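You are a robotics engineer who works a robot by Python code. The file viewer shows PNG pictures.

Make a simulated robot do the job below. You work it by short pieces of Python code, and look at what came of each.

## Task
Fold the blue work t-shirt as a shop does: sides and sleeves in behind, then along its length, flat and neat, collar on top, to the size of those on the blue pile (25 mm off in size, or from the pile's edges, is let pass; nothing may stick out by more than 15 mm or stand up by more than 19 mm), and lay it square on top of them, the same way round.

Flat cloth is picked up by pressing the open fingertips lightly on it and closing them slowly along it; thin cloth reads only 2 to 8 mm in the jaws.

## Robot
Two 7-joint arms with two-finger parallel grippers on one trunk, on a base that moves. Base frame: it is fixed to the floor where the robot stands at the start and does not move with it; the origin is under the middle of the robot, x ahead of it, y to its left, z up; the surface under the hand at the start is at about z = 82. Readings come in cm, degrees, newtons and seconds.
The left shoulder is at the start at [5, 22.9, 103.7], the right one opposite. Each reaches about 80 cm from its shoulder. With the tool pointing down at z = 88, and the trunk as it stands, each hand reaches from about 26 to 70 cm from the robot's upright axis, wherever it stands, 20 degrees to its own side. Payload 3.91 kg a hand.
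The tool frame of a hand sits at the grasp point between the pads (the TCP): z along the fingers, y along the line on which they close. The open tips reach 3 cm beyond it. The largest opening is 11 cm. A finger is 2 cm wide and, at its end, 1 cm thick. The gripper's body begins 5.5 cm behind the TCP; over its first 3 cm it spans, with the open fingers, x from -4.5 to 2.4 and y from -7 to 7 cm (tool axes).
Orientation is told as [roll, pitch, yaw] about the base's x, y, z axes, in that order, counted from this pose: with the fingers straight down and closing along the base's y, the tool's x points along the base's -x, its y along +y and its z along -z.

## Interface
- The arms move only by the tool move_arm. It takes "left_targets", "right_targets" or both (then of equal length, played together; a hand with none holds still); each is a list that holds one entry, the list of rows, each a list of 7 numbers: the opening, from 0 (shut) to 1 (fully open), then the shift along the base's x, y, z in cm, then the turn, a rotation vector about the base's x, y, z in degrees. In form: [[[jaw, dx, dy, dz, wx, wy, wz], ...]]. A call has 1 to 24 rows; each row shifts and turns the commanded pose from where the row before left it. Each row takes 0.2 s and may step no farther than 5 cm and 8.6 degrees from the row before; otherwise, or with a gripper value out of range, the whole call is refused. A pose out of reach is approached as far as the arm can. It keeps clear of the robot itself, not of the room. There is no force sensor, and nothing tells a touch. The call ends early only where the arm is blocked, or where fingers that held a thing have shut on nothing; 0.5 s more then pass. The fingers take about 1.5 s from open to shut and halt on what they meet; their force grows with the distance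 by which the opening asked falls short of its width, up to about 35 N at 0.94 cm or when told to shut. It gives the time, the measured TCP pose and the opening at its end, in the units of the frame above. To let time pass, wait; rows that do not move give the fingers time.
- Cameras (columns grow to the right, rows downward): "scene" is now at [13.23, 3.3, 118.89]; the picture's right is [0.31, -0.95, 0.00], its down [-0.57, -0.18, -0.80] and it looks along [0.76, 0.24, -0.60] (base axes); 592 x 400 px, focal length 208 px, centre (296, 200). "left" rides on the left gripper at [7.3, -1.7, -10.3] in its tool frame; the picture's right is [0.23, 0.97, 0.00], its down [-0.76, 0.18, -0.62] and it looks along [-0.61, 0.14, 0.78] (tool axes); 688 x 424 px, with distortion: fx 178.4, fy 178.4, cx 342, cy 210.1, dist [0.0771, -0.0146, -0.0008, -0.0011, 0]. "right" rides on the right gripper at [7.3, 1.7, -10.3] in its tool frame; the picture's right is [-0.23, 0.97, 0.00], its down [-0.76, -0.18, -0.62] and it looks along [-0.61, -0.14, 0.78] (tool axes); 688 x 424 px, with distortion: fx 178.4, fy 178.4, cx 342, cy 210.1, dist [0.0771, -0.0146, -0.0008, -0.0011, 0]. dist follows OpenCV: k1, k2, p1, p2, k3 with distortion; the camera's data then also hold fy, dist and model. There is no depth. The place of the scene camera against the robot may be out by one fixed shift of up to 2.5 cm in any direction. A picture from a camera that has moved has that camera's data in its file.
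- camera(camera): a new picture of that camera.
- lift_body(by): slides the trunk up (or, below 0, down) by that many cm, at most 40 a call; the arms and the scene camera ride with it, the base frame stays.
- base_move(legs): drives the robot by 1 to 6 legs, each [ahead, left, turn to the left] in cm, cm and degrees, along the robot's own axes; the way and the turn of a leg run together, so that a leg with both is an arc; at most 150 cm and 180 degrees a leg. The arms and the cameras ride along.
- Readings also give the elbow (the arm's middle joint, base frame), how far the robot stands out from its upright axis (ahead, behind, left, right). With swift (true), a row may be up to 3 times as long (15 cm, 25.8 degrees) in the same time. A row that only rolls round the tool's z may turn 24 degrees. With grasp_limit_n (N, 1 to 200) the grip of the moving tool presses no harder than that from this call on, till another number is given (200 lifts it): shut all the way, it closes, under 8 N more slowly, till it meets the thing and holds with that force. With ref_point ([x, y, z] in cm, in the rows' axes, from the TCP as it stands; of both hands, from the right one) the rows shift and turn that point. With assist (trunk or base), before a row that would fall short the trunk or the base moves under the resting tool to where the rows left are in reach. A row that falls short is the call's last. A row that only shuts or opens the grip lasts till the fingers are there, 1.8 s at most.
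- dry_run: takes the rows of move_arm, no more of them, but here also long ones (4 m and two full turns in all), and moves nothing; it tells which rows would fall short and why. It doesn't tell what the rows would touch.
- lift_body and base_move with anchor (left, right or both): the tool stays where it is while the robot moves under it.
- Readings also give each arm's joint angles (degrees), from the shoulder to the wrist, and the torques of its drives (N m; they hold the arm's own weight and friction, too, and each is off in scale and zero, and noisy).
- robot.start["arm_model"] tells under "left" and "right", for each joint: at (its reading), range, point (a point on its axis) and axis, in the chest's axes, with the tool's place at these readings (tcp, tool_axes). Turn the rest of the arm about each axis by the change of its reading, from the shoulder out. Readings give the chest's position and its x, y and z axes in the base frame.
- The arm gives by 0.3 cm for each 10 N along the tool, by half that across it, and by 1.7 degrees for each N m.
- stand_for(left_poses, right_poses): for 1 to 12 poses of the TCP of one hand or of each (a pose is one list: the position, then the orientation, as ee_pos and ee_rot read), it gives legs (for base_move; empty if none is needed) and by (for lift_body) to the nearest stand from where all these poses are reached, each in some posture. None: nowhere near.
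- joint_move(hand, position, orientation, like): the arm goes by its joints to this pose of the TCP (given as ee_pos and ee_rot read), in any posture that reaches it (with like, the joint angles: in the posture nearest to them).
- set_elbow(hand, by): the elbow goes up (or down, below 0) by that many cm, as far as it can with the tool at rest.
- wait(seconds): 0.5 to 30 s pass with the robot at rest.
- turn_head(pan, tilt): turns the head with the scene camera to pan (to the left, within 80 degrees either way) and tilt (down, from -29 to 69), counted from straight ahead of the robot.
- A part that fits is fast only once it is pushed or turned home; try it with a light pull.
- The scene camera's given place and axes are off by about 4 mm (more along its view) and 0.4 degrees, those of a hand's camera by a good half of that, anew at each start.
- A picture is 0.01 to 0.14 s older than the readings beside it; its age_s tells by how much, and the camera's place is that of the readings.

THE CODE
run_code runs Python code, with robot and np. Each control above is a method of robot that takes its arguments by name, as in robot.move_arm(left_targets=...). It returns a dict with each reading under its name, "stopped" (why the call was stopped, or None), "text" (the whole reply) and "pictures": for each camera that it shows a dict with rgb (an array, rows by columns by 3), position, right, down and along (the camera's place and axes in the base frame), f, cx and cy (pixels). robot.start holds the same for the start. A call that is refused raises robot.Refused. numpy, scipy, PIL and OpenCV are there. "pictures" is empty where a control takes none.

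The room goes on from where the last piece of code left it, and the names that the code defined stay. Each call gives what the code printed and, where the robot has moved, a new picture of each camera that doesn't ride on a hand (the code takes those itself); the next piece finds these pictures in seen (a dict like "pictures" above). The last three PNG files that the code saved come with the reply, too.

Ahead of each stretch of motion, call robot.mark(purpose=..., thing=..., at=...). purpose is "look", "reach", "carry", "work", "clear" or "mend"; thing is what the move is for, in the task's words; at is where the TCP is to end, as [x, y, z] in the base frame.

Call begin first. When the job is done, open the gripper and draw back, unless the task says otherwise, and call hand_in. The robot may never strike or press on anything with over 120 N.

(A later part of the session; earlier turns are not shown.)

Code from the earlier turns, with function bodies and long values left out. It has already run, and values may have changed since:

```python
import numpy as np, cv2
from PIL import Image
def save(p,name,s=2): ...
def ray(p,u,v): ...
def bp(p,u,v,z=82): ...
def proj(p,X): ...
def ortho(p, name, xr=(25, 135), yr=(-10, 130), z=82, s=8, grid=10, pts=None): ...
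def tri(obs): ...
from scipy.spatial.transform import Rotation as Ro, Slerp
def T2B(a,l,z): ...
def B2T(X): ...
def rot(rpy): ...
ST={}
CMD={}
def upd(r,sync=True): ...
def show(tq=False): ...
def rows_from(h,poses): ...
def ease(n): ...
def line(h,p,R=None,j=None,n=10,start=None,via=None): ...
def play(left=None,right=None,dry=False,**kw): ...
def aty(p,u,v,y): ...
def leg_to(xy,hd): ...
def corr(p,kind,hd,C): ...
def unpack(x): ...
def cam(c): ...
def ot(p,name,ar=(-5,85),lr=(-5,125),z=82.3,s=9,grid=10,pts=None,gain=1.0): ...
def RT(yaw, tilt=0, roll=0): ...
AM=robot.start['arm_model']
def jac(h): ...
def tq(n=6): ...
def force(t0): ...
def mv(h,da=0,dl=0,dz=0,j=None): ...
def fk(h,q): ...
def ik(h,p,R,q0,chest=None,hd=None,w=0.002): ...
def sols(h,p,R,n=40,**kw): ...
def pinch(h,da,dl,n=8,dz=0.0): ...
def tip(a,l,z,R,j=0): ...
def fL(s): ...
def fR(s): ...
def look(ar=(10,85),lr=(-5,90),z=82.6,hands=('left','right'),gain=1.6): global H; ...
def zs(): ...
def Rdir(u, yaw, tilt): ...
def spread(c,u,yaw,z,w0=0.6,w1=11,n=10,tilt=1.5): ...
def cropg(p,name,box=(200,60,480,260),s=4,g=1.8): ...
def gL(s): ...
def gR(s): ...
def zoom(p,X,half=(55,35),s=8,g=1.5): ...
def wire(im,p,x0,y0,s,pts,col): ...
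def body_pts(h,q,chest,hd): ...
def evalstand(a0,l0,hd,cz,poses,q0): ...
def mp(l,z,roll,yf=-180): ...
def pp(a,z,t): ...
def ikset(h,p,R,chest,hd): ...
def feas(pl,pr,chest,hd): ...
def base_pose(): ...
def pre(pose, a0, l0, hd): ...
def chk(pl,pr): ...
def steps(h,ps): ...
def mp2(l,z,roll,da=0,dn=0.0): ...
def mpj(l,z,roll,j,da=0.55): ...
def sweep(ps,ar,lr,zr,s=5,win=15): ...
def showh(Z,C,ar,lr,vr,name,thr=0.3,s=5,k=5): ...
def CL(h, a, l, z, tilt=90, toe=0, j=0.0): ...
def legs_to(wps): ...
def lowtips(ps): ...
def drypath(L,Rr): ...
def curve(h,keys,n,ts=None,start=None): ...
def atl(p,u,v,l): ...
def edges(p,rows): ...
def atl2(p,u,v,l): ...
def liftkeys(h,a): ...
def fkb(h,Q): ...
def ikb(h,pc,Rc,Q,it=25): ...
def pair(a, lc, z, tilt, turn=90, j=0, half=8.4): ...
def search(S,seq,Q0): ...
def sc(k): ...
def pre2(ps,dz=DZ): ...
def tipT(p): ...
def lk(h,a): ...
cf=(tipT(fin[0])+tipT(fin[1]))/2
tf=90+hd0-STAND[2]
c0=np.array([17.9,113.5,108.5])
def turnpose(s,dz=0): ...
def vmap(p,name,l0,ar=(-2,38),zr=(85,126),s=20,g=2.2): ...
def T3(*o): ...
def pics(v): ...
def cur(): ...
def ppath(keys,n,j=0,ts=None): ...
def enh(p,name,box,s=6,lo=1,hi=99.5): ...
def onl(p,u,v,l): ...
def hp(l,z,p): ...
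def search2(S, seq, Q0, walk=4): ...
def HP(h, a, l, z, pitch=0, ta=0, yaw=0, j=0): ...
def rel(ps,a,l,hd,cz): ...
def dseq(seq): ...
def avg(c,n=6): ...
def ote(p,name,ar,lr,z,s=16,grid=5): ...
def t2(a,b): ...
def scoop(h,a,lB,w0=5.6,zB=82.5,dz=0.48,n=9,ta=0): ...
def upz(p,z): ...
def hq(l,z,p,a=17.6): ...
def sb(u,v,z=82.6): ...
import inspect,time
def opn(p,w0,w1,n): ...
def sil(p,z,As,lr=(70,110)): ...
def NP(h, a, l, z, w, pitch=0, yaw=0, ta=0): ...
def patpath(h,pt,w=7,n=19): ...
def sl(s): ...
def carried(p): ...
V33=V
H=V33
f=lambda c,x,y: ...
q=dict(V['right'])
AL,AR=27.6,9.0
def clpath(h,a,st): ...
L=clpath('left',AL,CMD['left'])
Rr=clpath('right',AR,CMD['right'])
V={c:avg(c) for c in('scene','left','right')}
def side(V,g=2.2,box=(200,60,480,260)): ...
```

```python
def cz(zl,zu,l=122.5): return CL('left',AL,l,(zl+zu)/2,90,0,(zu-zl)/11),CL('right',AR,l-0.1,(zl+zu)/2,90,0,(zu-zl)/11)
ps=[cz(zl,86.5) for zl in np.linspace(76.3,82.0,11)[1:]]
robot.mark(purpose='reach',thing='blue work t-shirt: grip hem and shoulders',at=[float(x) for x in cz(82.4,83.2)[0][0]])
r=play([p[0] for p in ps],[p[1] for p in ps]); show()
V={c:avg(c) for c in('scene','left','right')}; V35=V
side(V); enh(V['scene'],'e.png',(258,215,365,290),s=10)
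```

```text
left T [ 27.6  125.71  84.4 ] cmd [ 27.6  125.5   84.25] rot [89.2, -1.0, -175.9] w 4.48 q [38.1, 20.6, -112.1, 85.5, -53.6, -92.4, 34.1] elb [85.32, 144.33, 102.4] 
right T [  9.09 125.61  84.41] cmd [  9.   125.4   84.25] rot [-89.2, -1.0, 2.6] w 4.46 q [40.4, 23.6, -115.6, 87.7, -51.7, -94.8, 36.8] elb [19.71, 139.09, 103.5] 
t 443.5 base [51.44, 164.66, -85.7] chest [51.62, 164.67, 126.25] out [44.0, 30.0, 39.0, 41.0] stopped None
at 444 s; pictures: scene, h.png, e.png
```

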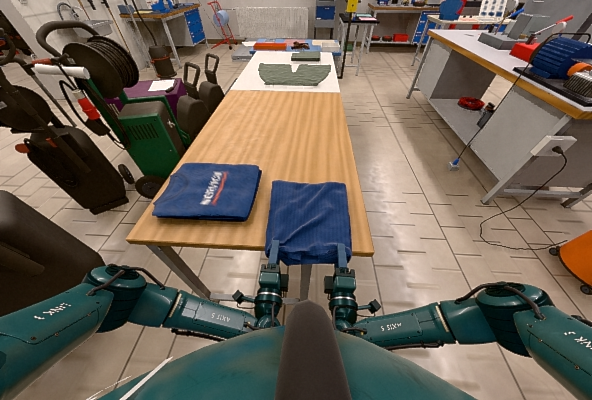

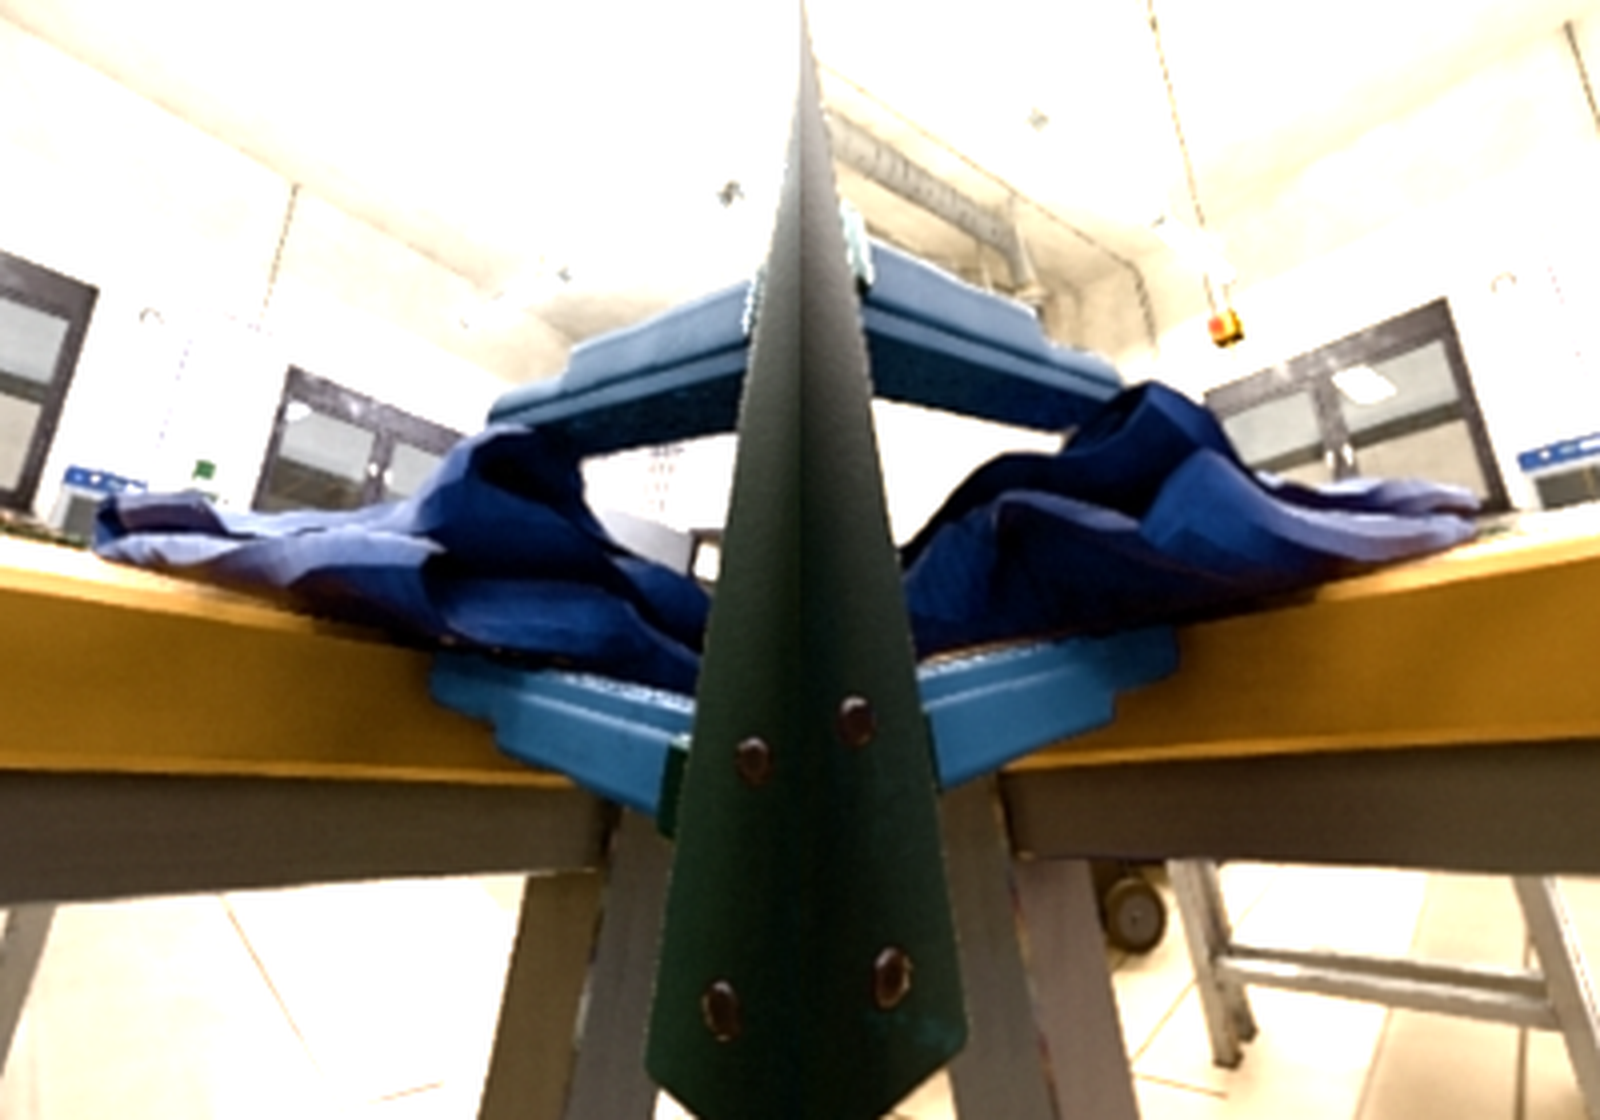

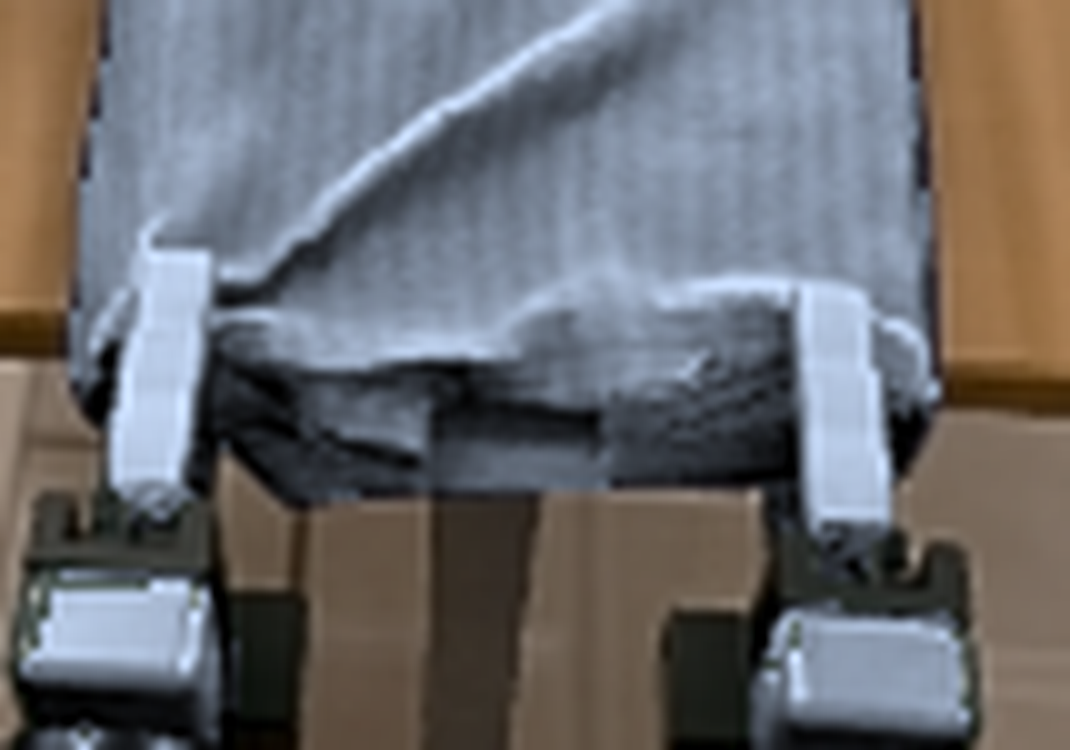

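```python
def sd(V,c,name,box=(290,100,400,230),s=9,gam=0.55):
    b=box if c=='left' else (688-box[2]+6,box[1],688-box[0]+6,box[3])
    im=V[c]['rgb'][b[1]:b[3],b[0]:b[2]]; im=np.clip((im/140.)**gam*255,0,255).astype(np.uint8); im=Image.fromarray(np.rot90(im,1 if c=='left' else -1)); im.resize((im.width*s,im.height*s),Image.LANCZOS).save(name)
sd(V,'left','l.png',(280,110,400,250)); sd(V,'right','r.png',(280,110,400,250))
ote(V['scene'],'m.png',(2,34),(114,134),83.5,s=30,grid=2)
```

```text
at 444 s; pictures: l.png, r.png, m.png
```

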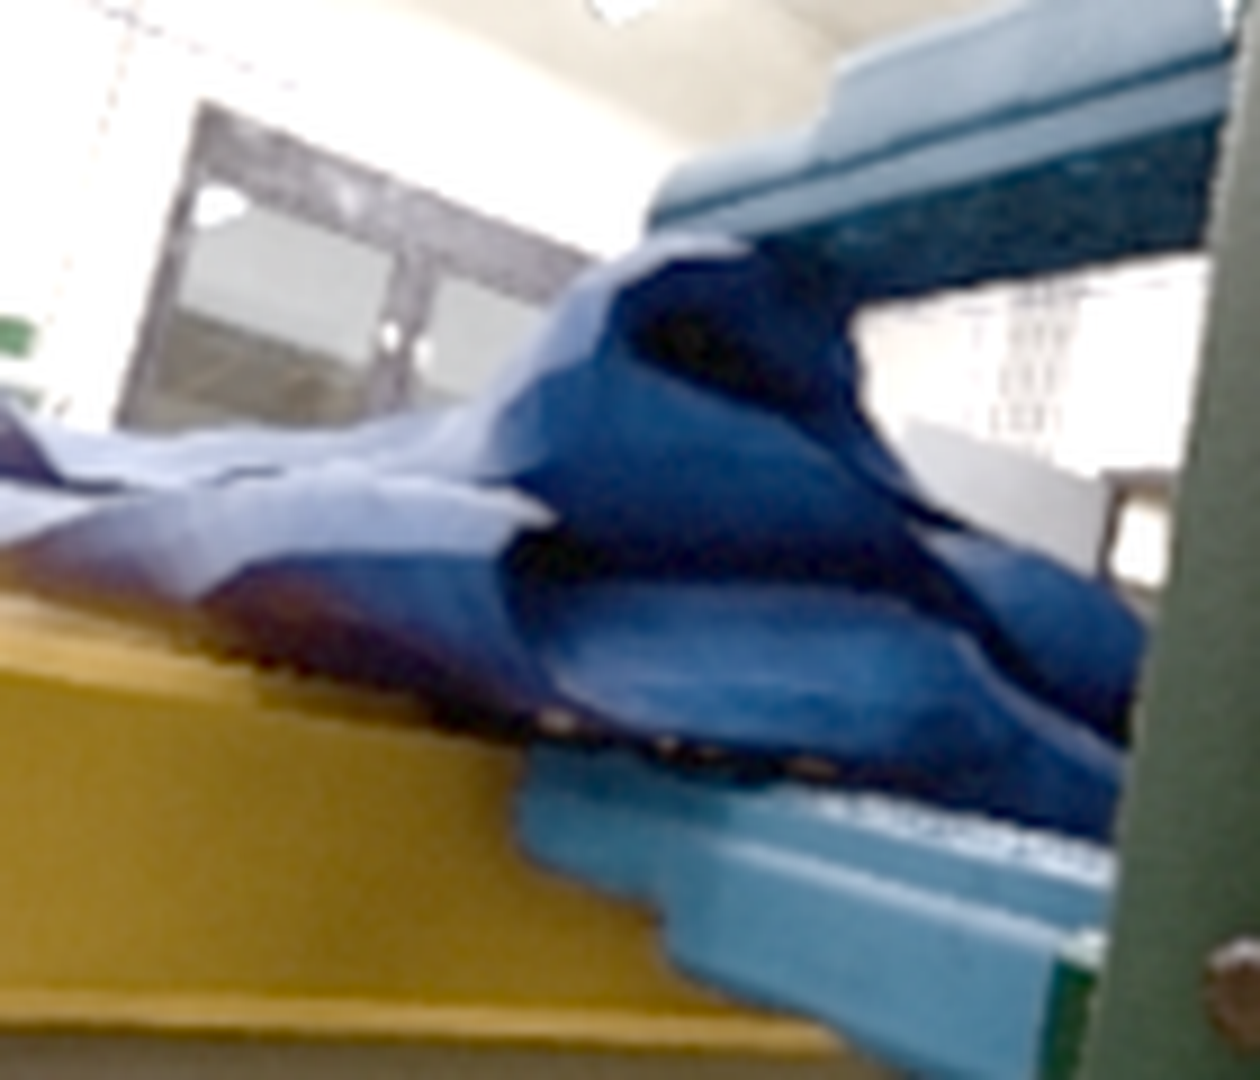

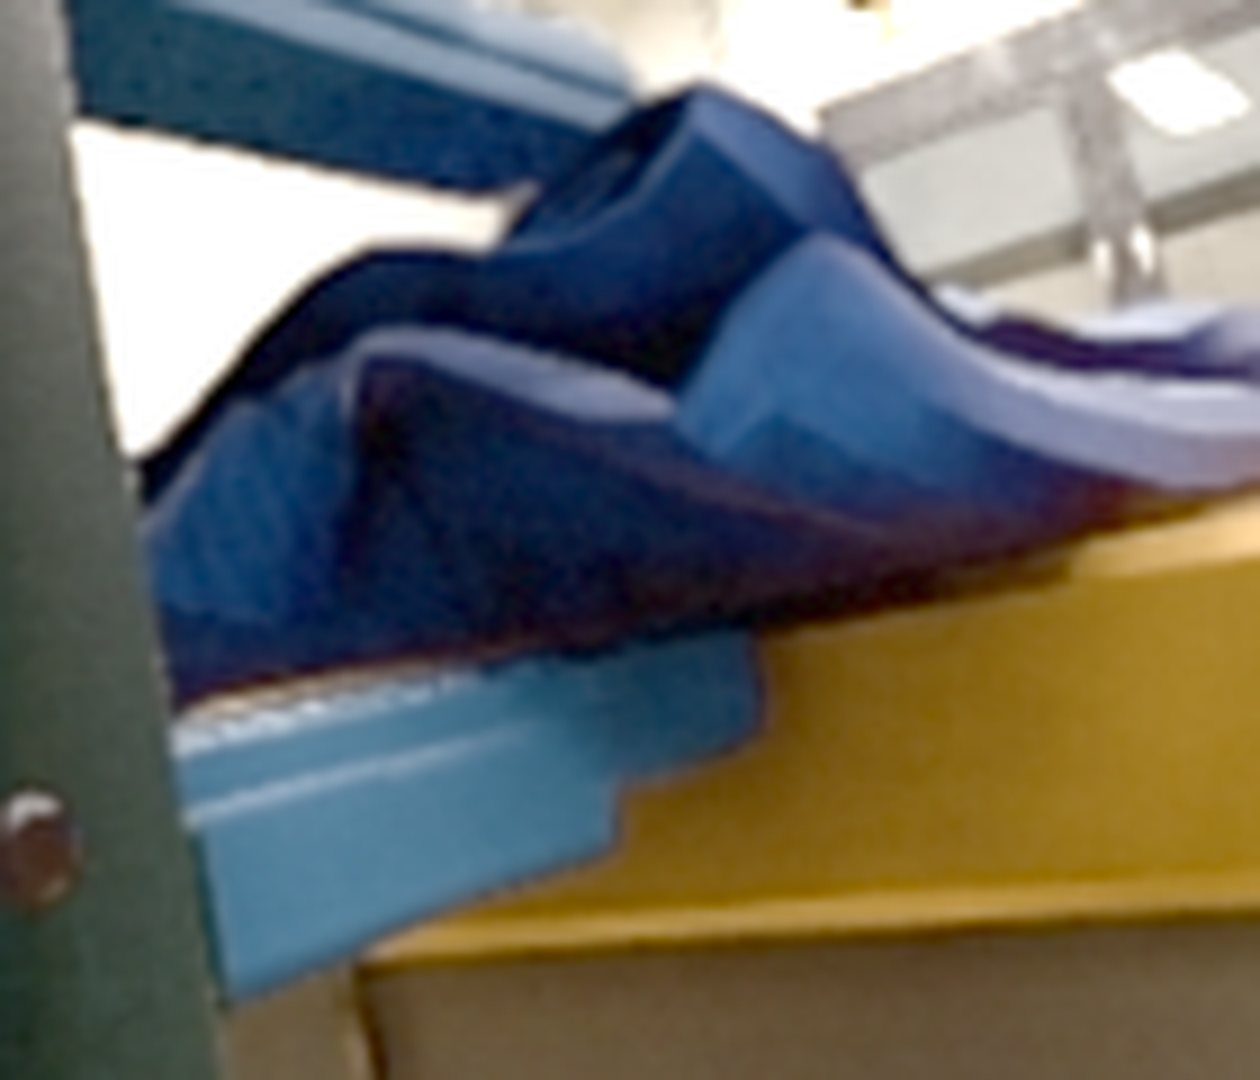

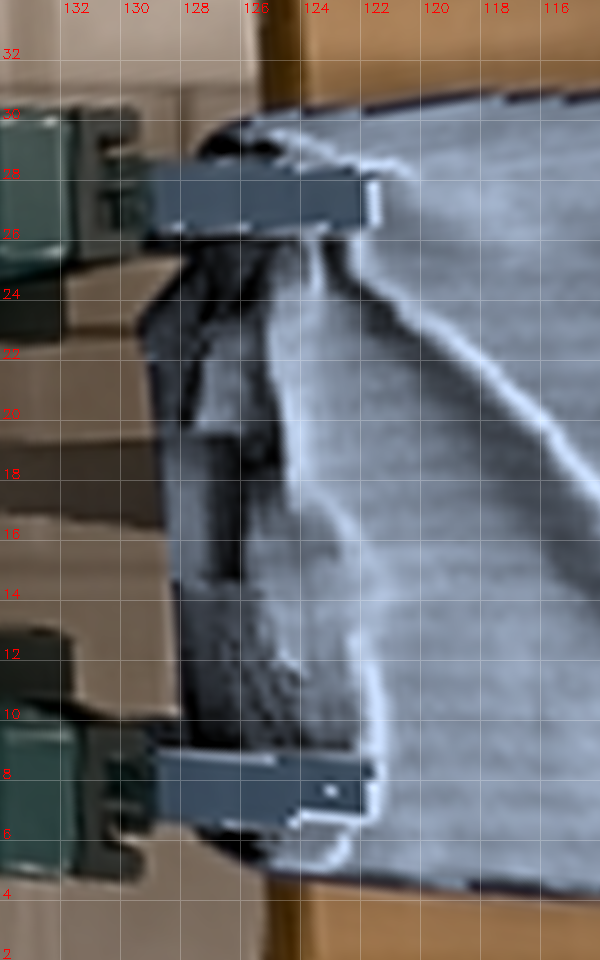

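```python
ss=np.clip(ease(9),0,1)
ps=[(CL('left',AL+0.3*s,122.5+2.3*s,84.25+0.2*s,90,0,(4.5+0.4*s)/11),CL('right',AR-0.4*s,122.4+2.8*s,84.25+0.2*s,90,0,(4.5+0.4*s)/11)) for s in ss]
robot.mark(purpose='mend',thing='blue work t-shirt: unroll the collar on the lower pads',at=[float(x) for x in ps[-1][1][0]])
r=play([p[0] for p in ps],[p[1] for p in ps]); show()
V={c:avg(c) for c in('scene','left','right')}; V36=V
sd(V,'left','l.png',(270,90,400,250),s=7); sd(V,'right','r.png',(270,90,400,250),s=7)
ote(V['scene'],'m.png',(2,34),(114,134),83.5,s=30,grid=2)
```

```text
left T [ 27.95 128.06  84.57] cmd [ 27.9  127.8   84.45] rot [89.2, -1.0, -175.9] w 4.79 q [36.5, 22.0, -112.9, 88.7, -55.6, -95.0, 32.9] elb [85.91, 145.2, 102.08] 
right T [  8.69 128.35  84.61] cmd [  8.6  128.2   84.45] rot [-89.3, -1.0, 2.6] w 4.77 q [38.4, 24.9, -116.5, 91.1, -54.1, -98.1, 35.5] elb [19.0, 139.99, 103.08] 
t 445.6 base [51.44, 164.66, -85.7] chest [51.62, 164.67, 126.25] out [42.0, 30.0, 40.0, 41.0] stopped None
at 446 s; pictures: scene, l.png, r.png, m.png
```

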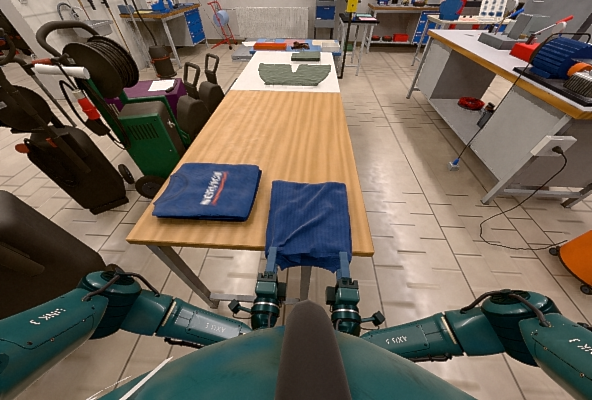

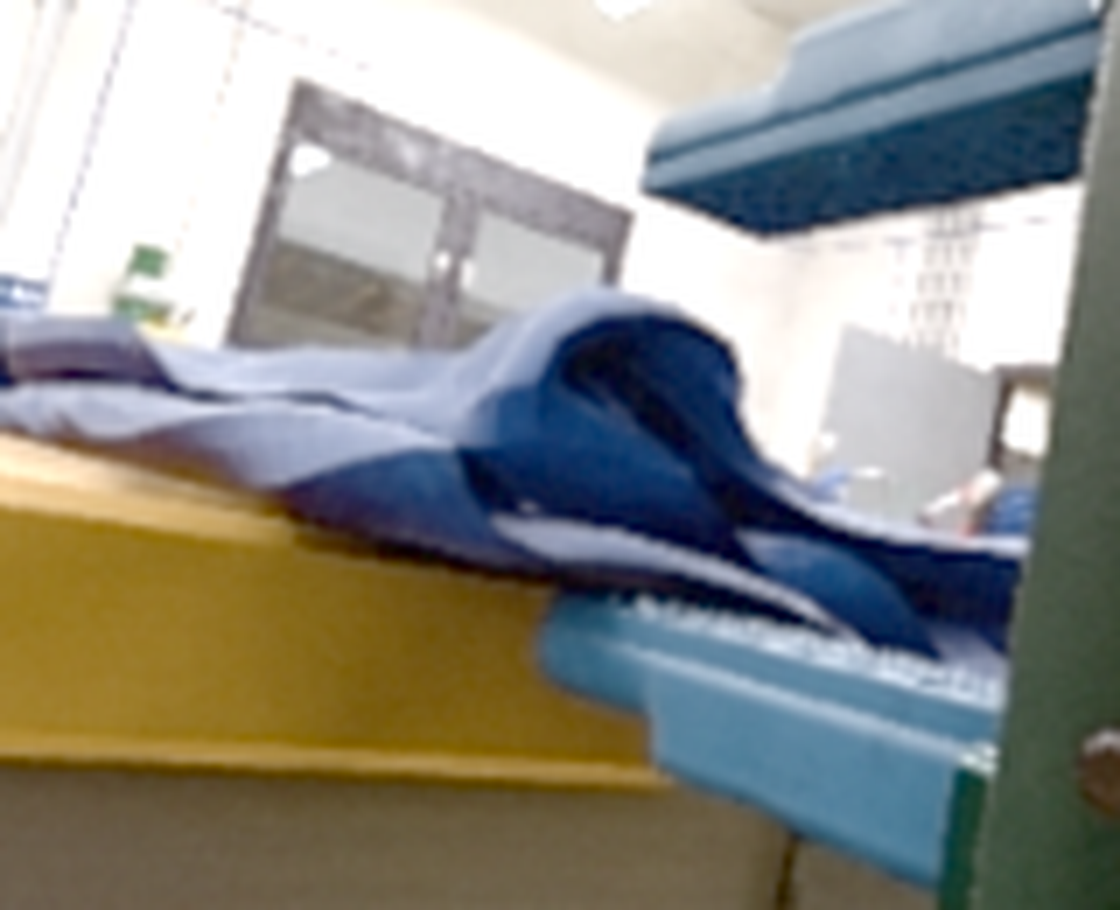

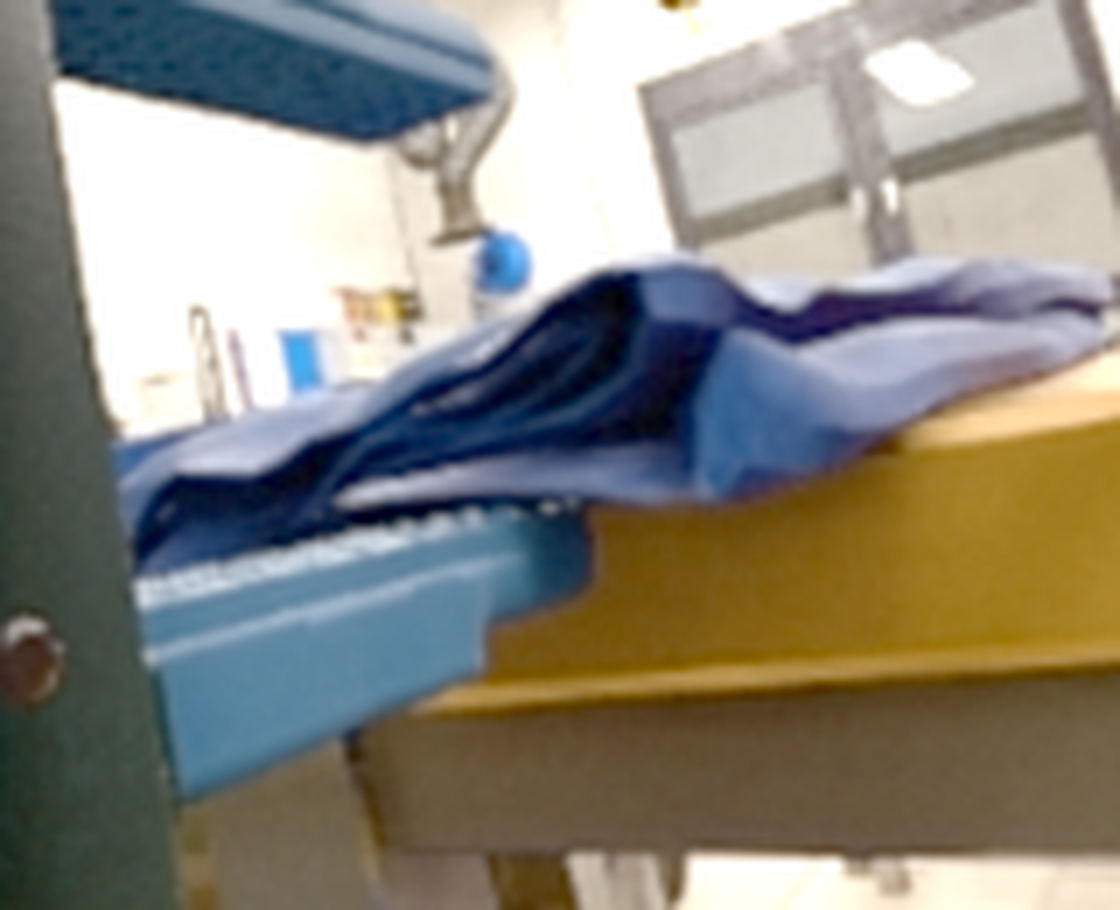

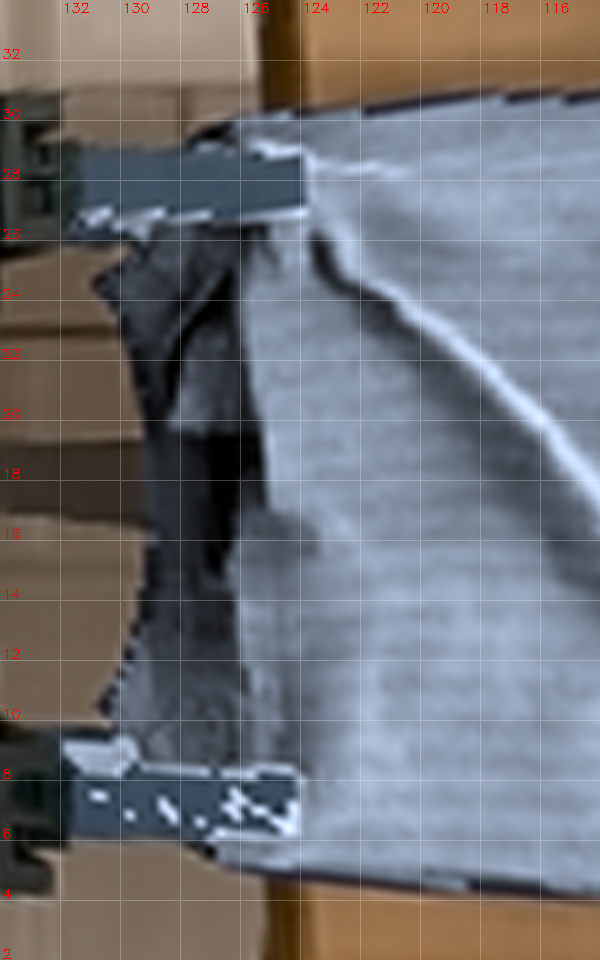

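```python
ss=np.clip(ease(8),0,1)
ps=[(CL('left',AL+0.3-0.2*s,124.8-2.5*s,84.45-0.1*s,90,0,4.9/11),CL('right',AR-0.4+0.2*s,125.2-3.0*s,84.45-0.1*s,90,0,4.9/11)) for s in ss]
robot.mark(purpose='reach',thing='blue work t-shirt: grip hem and shoulders',at=[float(x) for x in ps[-1][1][0]])
r=play([p[0] for p in ps],[p[1] for p in ps]); show()
V={c:avg(c) for c in('scene','left','right')}; V37=V
sd(V,'left','l.png',(270,90,400,250),s=7); sd(V,'right','r.png',(270,90,400,250),s=7)
ote(V['scene'],'m.png',(2,34),(114,134),83.5,s=30,grid=2)
```

```text
left T [ 27.75 125.46  84.5 ] cmd [ 27.7  125.3   84.35] rot [89.2, -1.0, -175.9] w 4.79 q [38.6, 20.8, -112.3, 85.6, -53.3, -92.2, 34.3] elb [85.39, 144.1, 102.6] 
right T [  8.87 125.37  84.48] cmd [  8.8  125.2   84.35] rot [-89.2, -1.0, 2.6] w 4.77 q [40.8, 23.8, -115.7, 87.7, -51.5, -94.6, 37.1] elb [19.6, 138.99, 103.61] 
t 447.5 base [51.44, 164.66, -85.7] chest [51.62, 164.67, 126.26] out [44.0, 30.0, 39.0, 41.0] stopped None
at 448 s; pictures: scene, l.png, r.png, m.png
```

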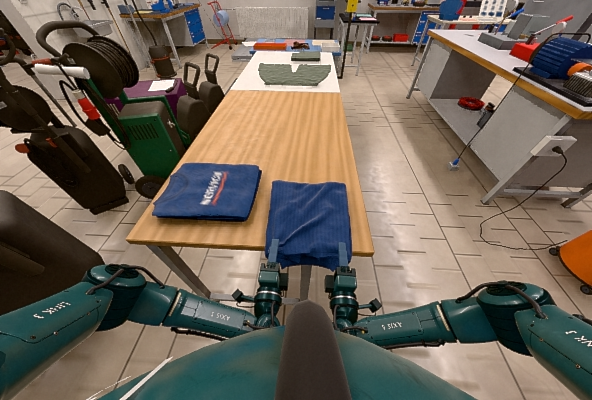

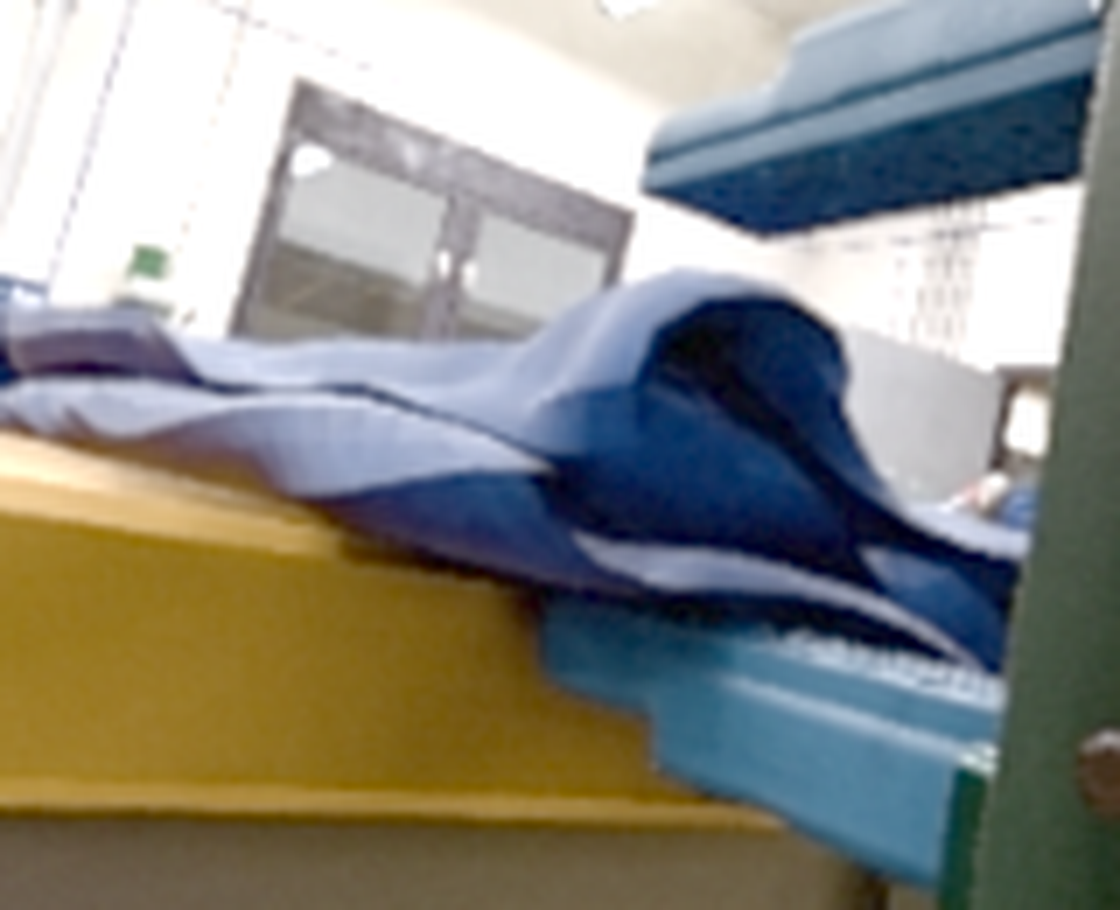

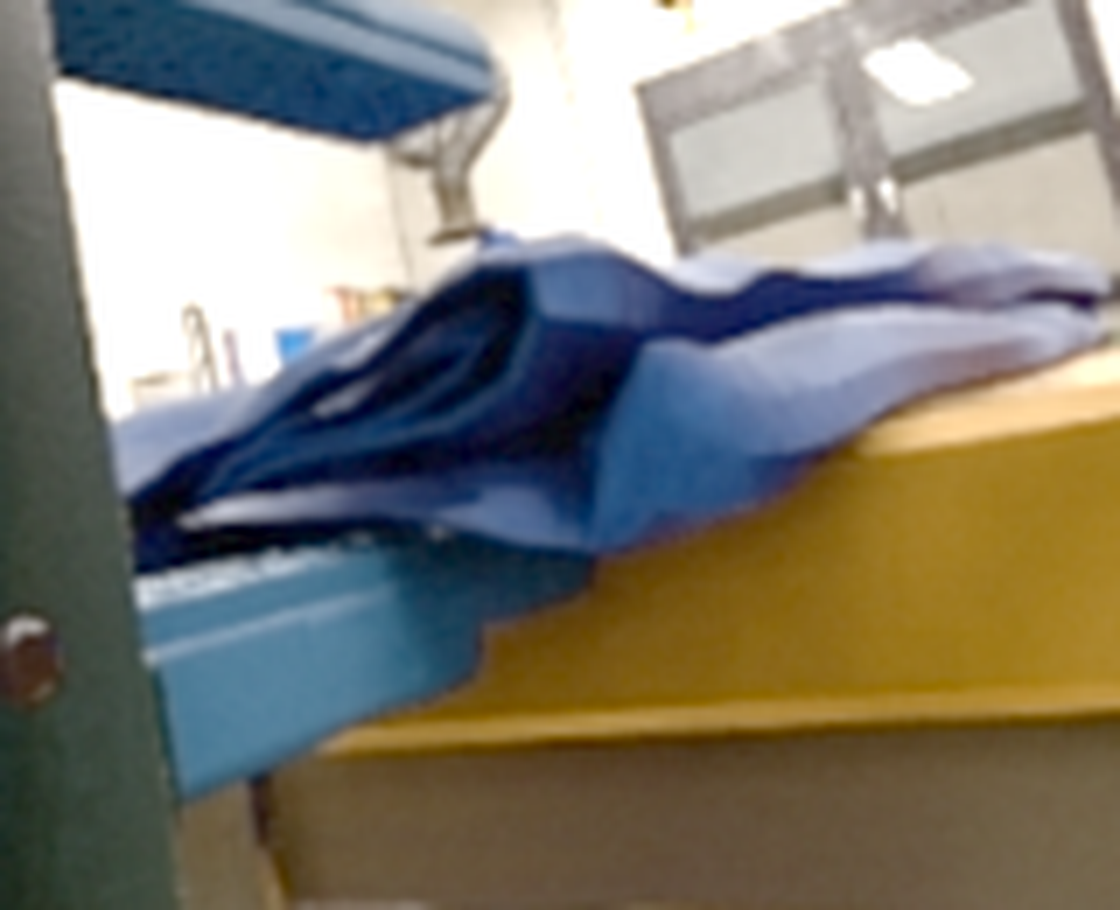

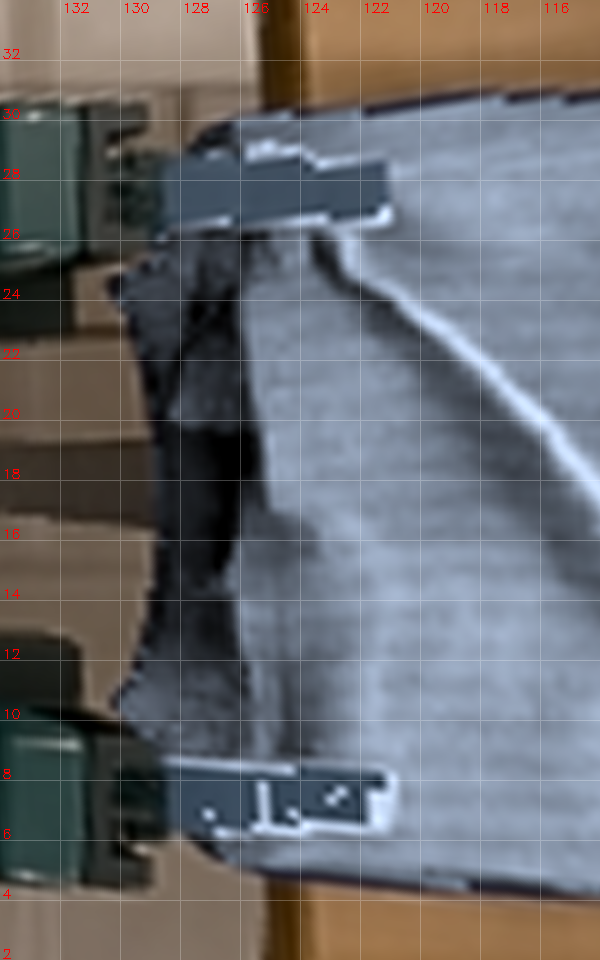

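```python
def cz(zl,w): return CL('left',27.7,122.3,zl+w/2,90,0,w/11),CL('right',8.8,122.2,zl+w/2,90,0,w/11)
ws=np.linspace(4.9,0.6,11)[1:]
ps=[cz(81.9+0.4*(4.9-w)/4.3,w) for w in ws]
e=ps[-1]; ps+=[tuple((p[0],p[1],0.0) for p in e)]*3
r=play([p[0] for p in ps],[p[1] for p in ps]); show()
V={c:avg(c) for c in('scene','left','right')}; V38=V
sd(V,'left','l.png',(270,90,400,250),s=7); sd(V,'right','r.png',(270,90,400,250),s=7)
ote(V['scene'],'m.png',(0,36),(92,134),83.5,s=24,grid=2)
```

```text
left T [ 27.68 125.47  82.76] cmd [ 27.7 125.3  82.6] rot [89.4, -1.0, -175.9] w 0.79 q [36.9, 19.1, -112.2, 80.6, -54.1, -91.3, 36.9] elb [84.4, 144.6, 101.91] 
right T [  8.86 125.4   82.76] cmd [  8.8 125.2  82.6] rot [-89.4, -1.0, 2.6] w 0.77 q [39.0, 22.2, -115.6, 83.0, -52.2, -93.7, 39.5] elb [20.4, 139.6, 102.9] 
t 455.3 base [51.44, 164.66, -85.7] chest [51.62, 164.68, 126.26] out [44.0, 30.0, 38.0, 40.0] stopped None
at 455 s; pictures: scene, l.png, r.png, m.png
```

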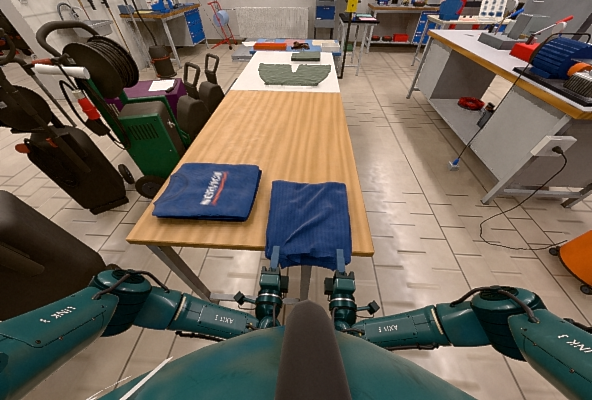

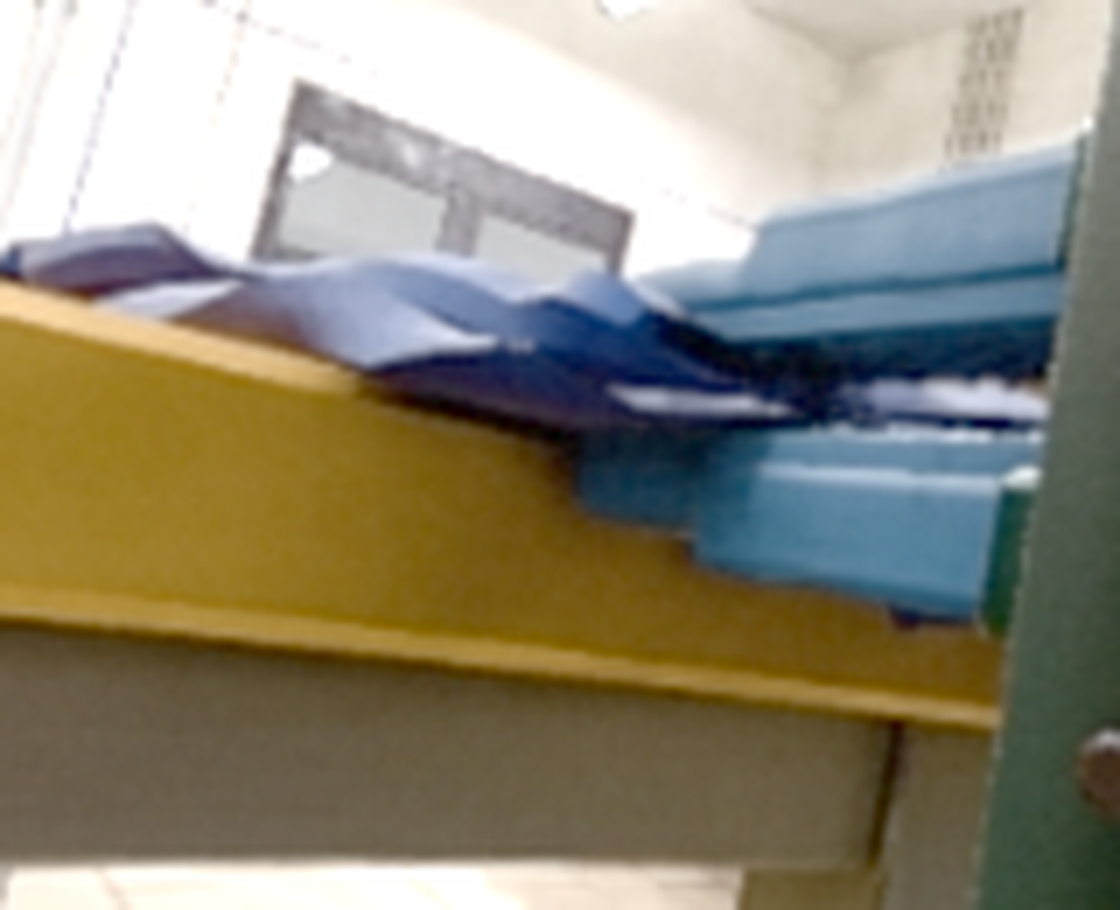

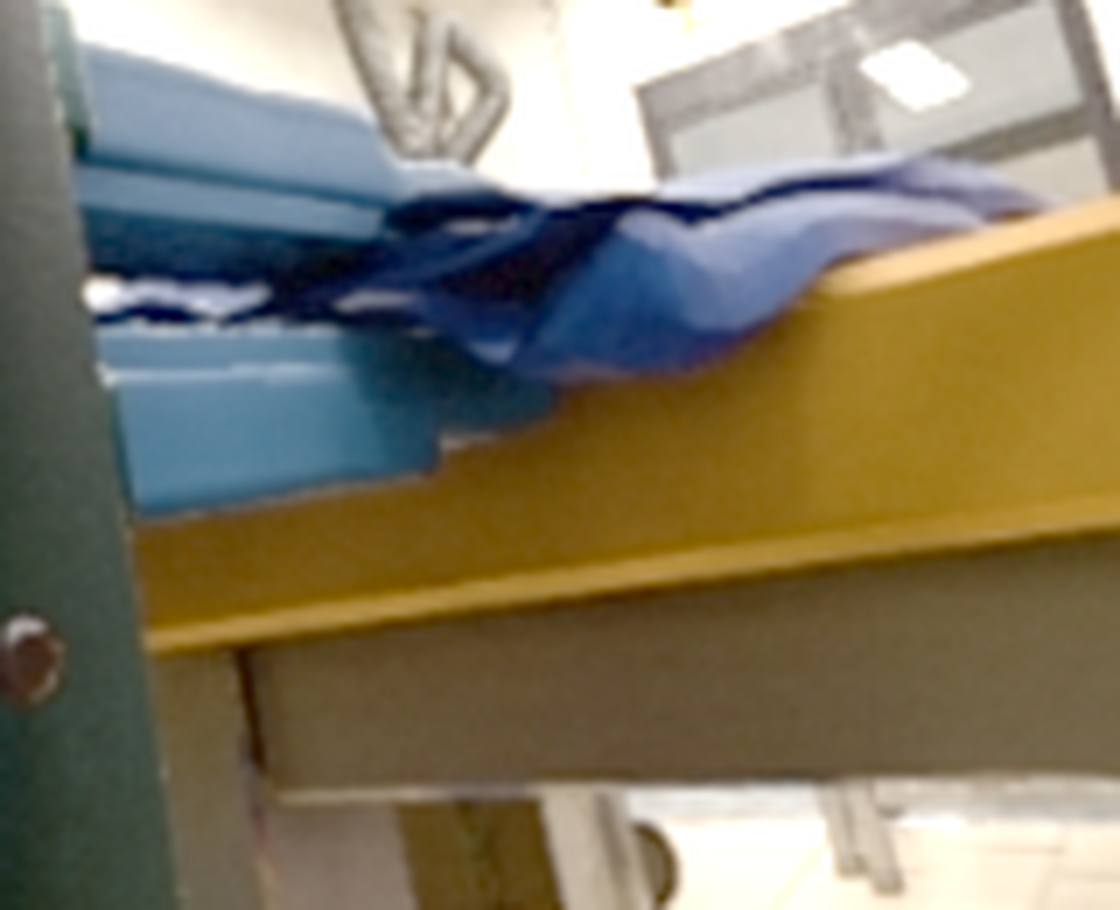

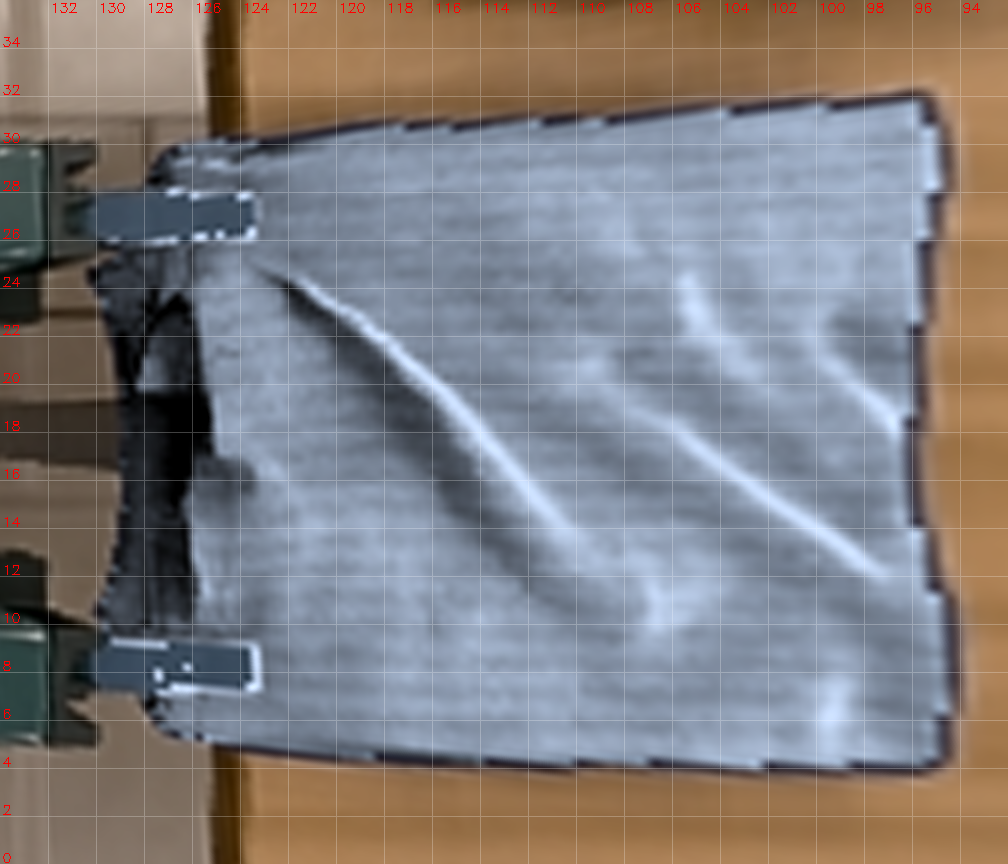

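```python
print(c0,cf,tf,cur())
HF=9.45
LAY=[(37.5,100.8,114,25),(44,101.1,110.5,35),(51,101.3,104,42),(57.5,101.6,97,48),(62,101.8,91.5,52),(66.1,101.9,87.2,55),(72.5,102.1,89.5,52)]
def layseq(LAY,turn=92): return [pair(a,l,z,t,turn,0,HF) for a,l,z,t in LAY]
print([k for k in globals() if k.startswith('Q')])
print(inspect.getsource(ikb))
for h in('left','right'): print([ (round(j['range'][0]),round(j['range'][1])) for j in robot.start['arm_model'][h]['joints']] if 'joints' in robot.start['arm_model'][h] else robot.start['arm_model'][h].keys())
```

```text
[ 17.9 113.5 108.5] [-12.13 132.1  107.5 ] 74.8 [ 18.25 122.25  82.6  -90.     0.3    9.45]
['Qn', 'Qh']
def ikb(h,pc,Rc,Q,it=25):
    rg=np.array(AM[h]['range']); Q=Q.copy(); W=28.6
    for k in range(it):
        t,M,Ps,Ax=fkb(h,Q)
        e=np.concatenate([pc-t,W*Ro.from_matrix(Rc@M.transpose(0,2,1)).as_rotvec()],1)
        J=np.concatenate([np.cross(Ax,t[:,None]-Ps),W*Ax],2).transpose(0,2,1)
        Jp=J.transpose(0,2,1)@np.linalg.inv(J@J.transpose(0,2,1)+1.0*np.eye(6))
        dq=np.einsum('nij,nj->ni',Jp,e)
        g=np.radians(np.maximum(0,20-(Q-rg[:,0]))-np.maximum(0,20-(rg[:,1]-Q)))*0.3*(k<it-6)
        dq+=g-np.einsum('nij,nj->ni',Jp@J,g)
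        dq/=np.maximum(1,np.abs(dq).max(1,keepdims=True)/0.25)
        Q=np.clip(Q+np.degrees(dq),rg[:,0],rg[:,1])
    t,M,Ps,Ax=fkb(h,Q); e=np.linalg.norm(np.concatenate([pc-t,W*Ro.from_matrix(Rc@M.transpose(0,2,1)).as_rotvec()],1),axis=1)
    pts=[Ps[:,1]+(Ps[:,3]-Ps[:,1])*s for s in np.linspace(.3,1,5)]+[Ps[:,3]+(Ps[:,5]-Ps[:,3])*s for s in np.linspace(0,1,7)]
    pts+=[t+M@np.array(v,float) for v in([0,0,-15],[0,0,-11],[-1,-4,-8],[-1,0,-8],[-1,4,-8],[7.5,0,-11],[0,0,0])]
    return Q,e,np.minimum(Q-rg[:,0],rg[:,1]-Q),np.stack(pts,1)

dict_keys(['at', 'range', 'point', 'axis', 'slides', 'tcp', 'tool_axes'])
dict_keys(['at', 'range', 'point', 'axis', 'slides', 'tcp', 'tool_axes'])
at 455 s; pictures: none, as the robot has not moved
```

```python
print(np.array(AM['left']['range']).round(0).tolist())
Qc={h:np.array(ST[h+'_joint angles']) for h in('left','right')}
S0=np.array([[19.2,167,-89.1,126.25]])
lift=[pair(18.25,l,z,-t,0.3,0,HF) for l,z,t in[(121.7,87.5,85),(119,93.5,68),(116,99.5,46),(114,104.5,22),(113.5,110,8),(113.5,118,0)]]
def turnseq(c1,tf,tl,n=8,c0=np.array([18.25,113.5,118])):
    return [pair(*(c0+(np.array(c1)-c0)*np.array([s,s,s])),tl*s**2,tf*s,0,HF) for s in np.linspace(0,1,n+1)[1:]]
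res=search(S0,lift+turnseq((10,117,118),80,25),Qc)
for k in res: print(k['e'].round(2),k['m'].round(0),k['d'].round(1),k['Q']['left'][0].round(0),k['Q']['right'][0].round(0))
Qt={h:res[-1]['Q'][h][0] for h in Qc}
S=np.array([(a,l,hd,z) for a in range(40,92,4) for l in(152,156,160) for hd in range(-130,-45,8) for z in(108,114,120,126)],float)
t0=time.time(); R_=search(S,layseq(LAY),Qt); print(time.time()-t0)
M=np.array([sc(k) for k in R_]); o=np.argsort(-M.min(0))[:12]
for i in o: print(S[i],M[:,i].round(1))
```

```text
[[-66.0, 170.0], [-23.0, 147.0], [-147.0, 147.0], [2.0, 144.0], [-164.0, 164.0], [-115.0, 115.0], [-172.0, 172.0]]
[0.] [23.] [9.9] [  42.   25. -110.   96.  -48.  -90.   27.] [  45.   28. -114.   99.  -47.  -92.   30.]
[0.] [27.] [9.9] [  52.   31. -100.  114.  -21.  -86.   11.] [  56.   36. -105.  117.  -20.  -86.   15.]
[0.] [25.] [9.9] [ 65.  32. -85. 116.  21. -86.  -6.] [ 71.  38. -92. 119.  24. -82.  -2.]
[0.] [22.] [9.9] [ 76.  26. -74.  99.  58. -93. -23.] [ 82.  33. -82. 102.  63. -87. -21.]
[0.] [17.] [9.9] [ 88.  21. -77.  83.  79. -98. -31.] [ 90.  28. -80.  87.  82. -96. -31.]
[0.] [13.] [9.9] [ 104.   17.  -87.   68.  100. -102.  -38.] [ 105.   22.  -89.   72.  101. -101.  -38.]
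[0.] [17.] [9.9] [108.  17. -93.  73. 106. -98. -24.] [108.  22. -95.  69. 106. -98. -52.]
[0.] [17.] [9.9] [110.  17. -95.  77. 110. -96. -11.] [ 110.   20. -100.   63.  109.  -98.  -66.]
[0.] [17.] [9.9] [111.  16. -95.  79. 113. -95.   2.] [ 111.   16. -104.   57.  112.  -98.  -80.]
[0.] [15.] [9.8] [111.  16. -94.  81. 116. -93.  15.] [ 112.   11. -110.   49.  116. -100.  -95.]
[0.] [13.] [8.6] [111.  15. -94.  83. 118. -90.  27.] [ 113.    5. -117.   40.  120. -102. -110.]
[0.] [11.] [5.6] [111.  15. -93.  85. 120. -85.  39.] [ 112.   -2. -125.   30.  123. -104. -124.]
[0.] [8.] [1.9] [110.  15. -93.  89. 121. -78.  51.] [ 110.   -8. -129.   23.  121. -107. -136.]
[0.] [7.] [-0.5] [110.  16. -93.  93. 120. -69.  64.] [ 109.  -11. -129.   23.  115. -108. -145.]
3.2968571186065674
[ 48. 152. -58. 114.] [ -7.9   3.5   2.9  -1.3  -3.6  -7.8 -10.9]
[ 56. 152. -66. 120.] [-11.1   8.8   9.9   6.3  -2.5  -6.9  -9.7]
[ 44. 152. -50. 114.] [-10.6   1.2   1.5  -1.5  -3.9  -7.7 -11.2]
[ 56. 152. -66. 126.] [-10.3   9.   13.2   9.2  -4.2  -8.6 -11.3]
[ 52. 152. -66. 108.] [ -9.6  -1.3  -0.2  -3.5  -4.2  -7.1 -11.4]
[ 48. 152. -58. 108.] [-11.6  -0.3  -0.5  -3.8  -4.7  -7.3 -10.7]
[ 52. 152. -58. 126.] [-11.9   5.7  12.1   8.6  -3.8  -8.2 -11. ]
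[ 60. 152. -74. 114.] [-12.1   2.4   6.6   3.8  -2.2  -6.  -10.4]
[ 52. 152. -66. 114.] [ -5.5   5.6   4.2  -1.1  -4.1  -8.1 -12.1]
[ 44. 152. -50. 120.] [ -8.8   5.9   5.9   0.4  -4.6  -9.3 -12.4]
[ 60. 152. -74. 120.] [ -9.8   8.6  11.2   6.3  -3.2  -8.  -12.5]
[ 48. 152. -58. 120.] [ -6.    8.1   7.1   0.8  -4.9  -9.3 -12.5]
at 455 s; pictures: none, as the robot has not moved
```

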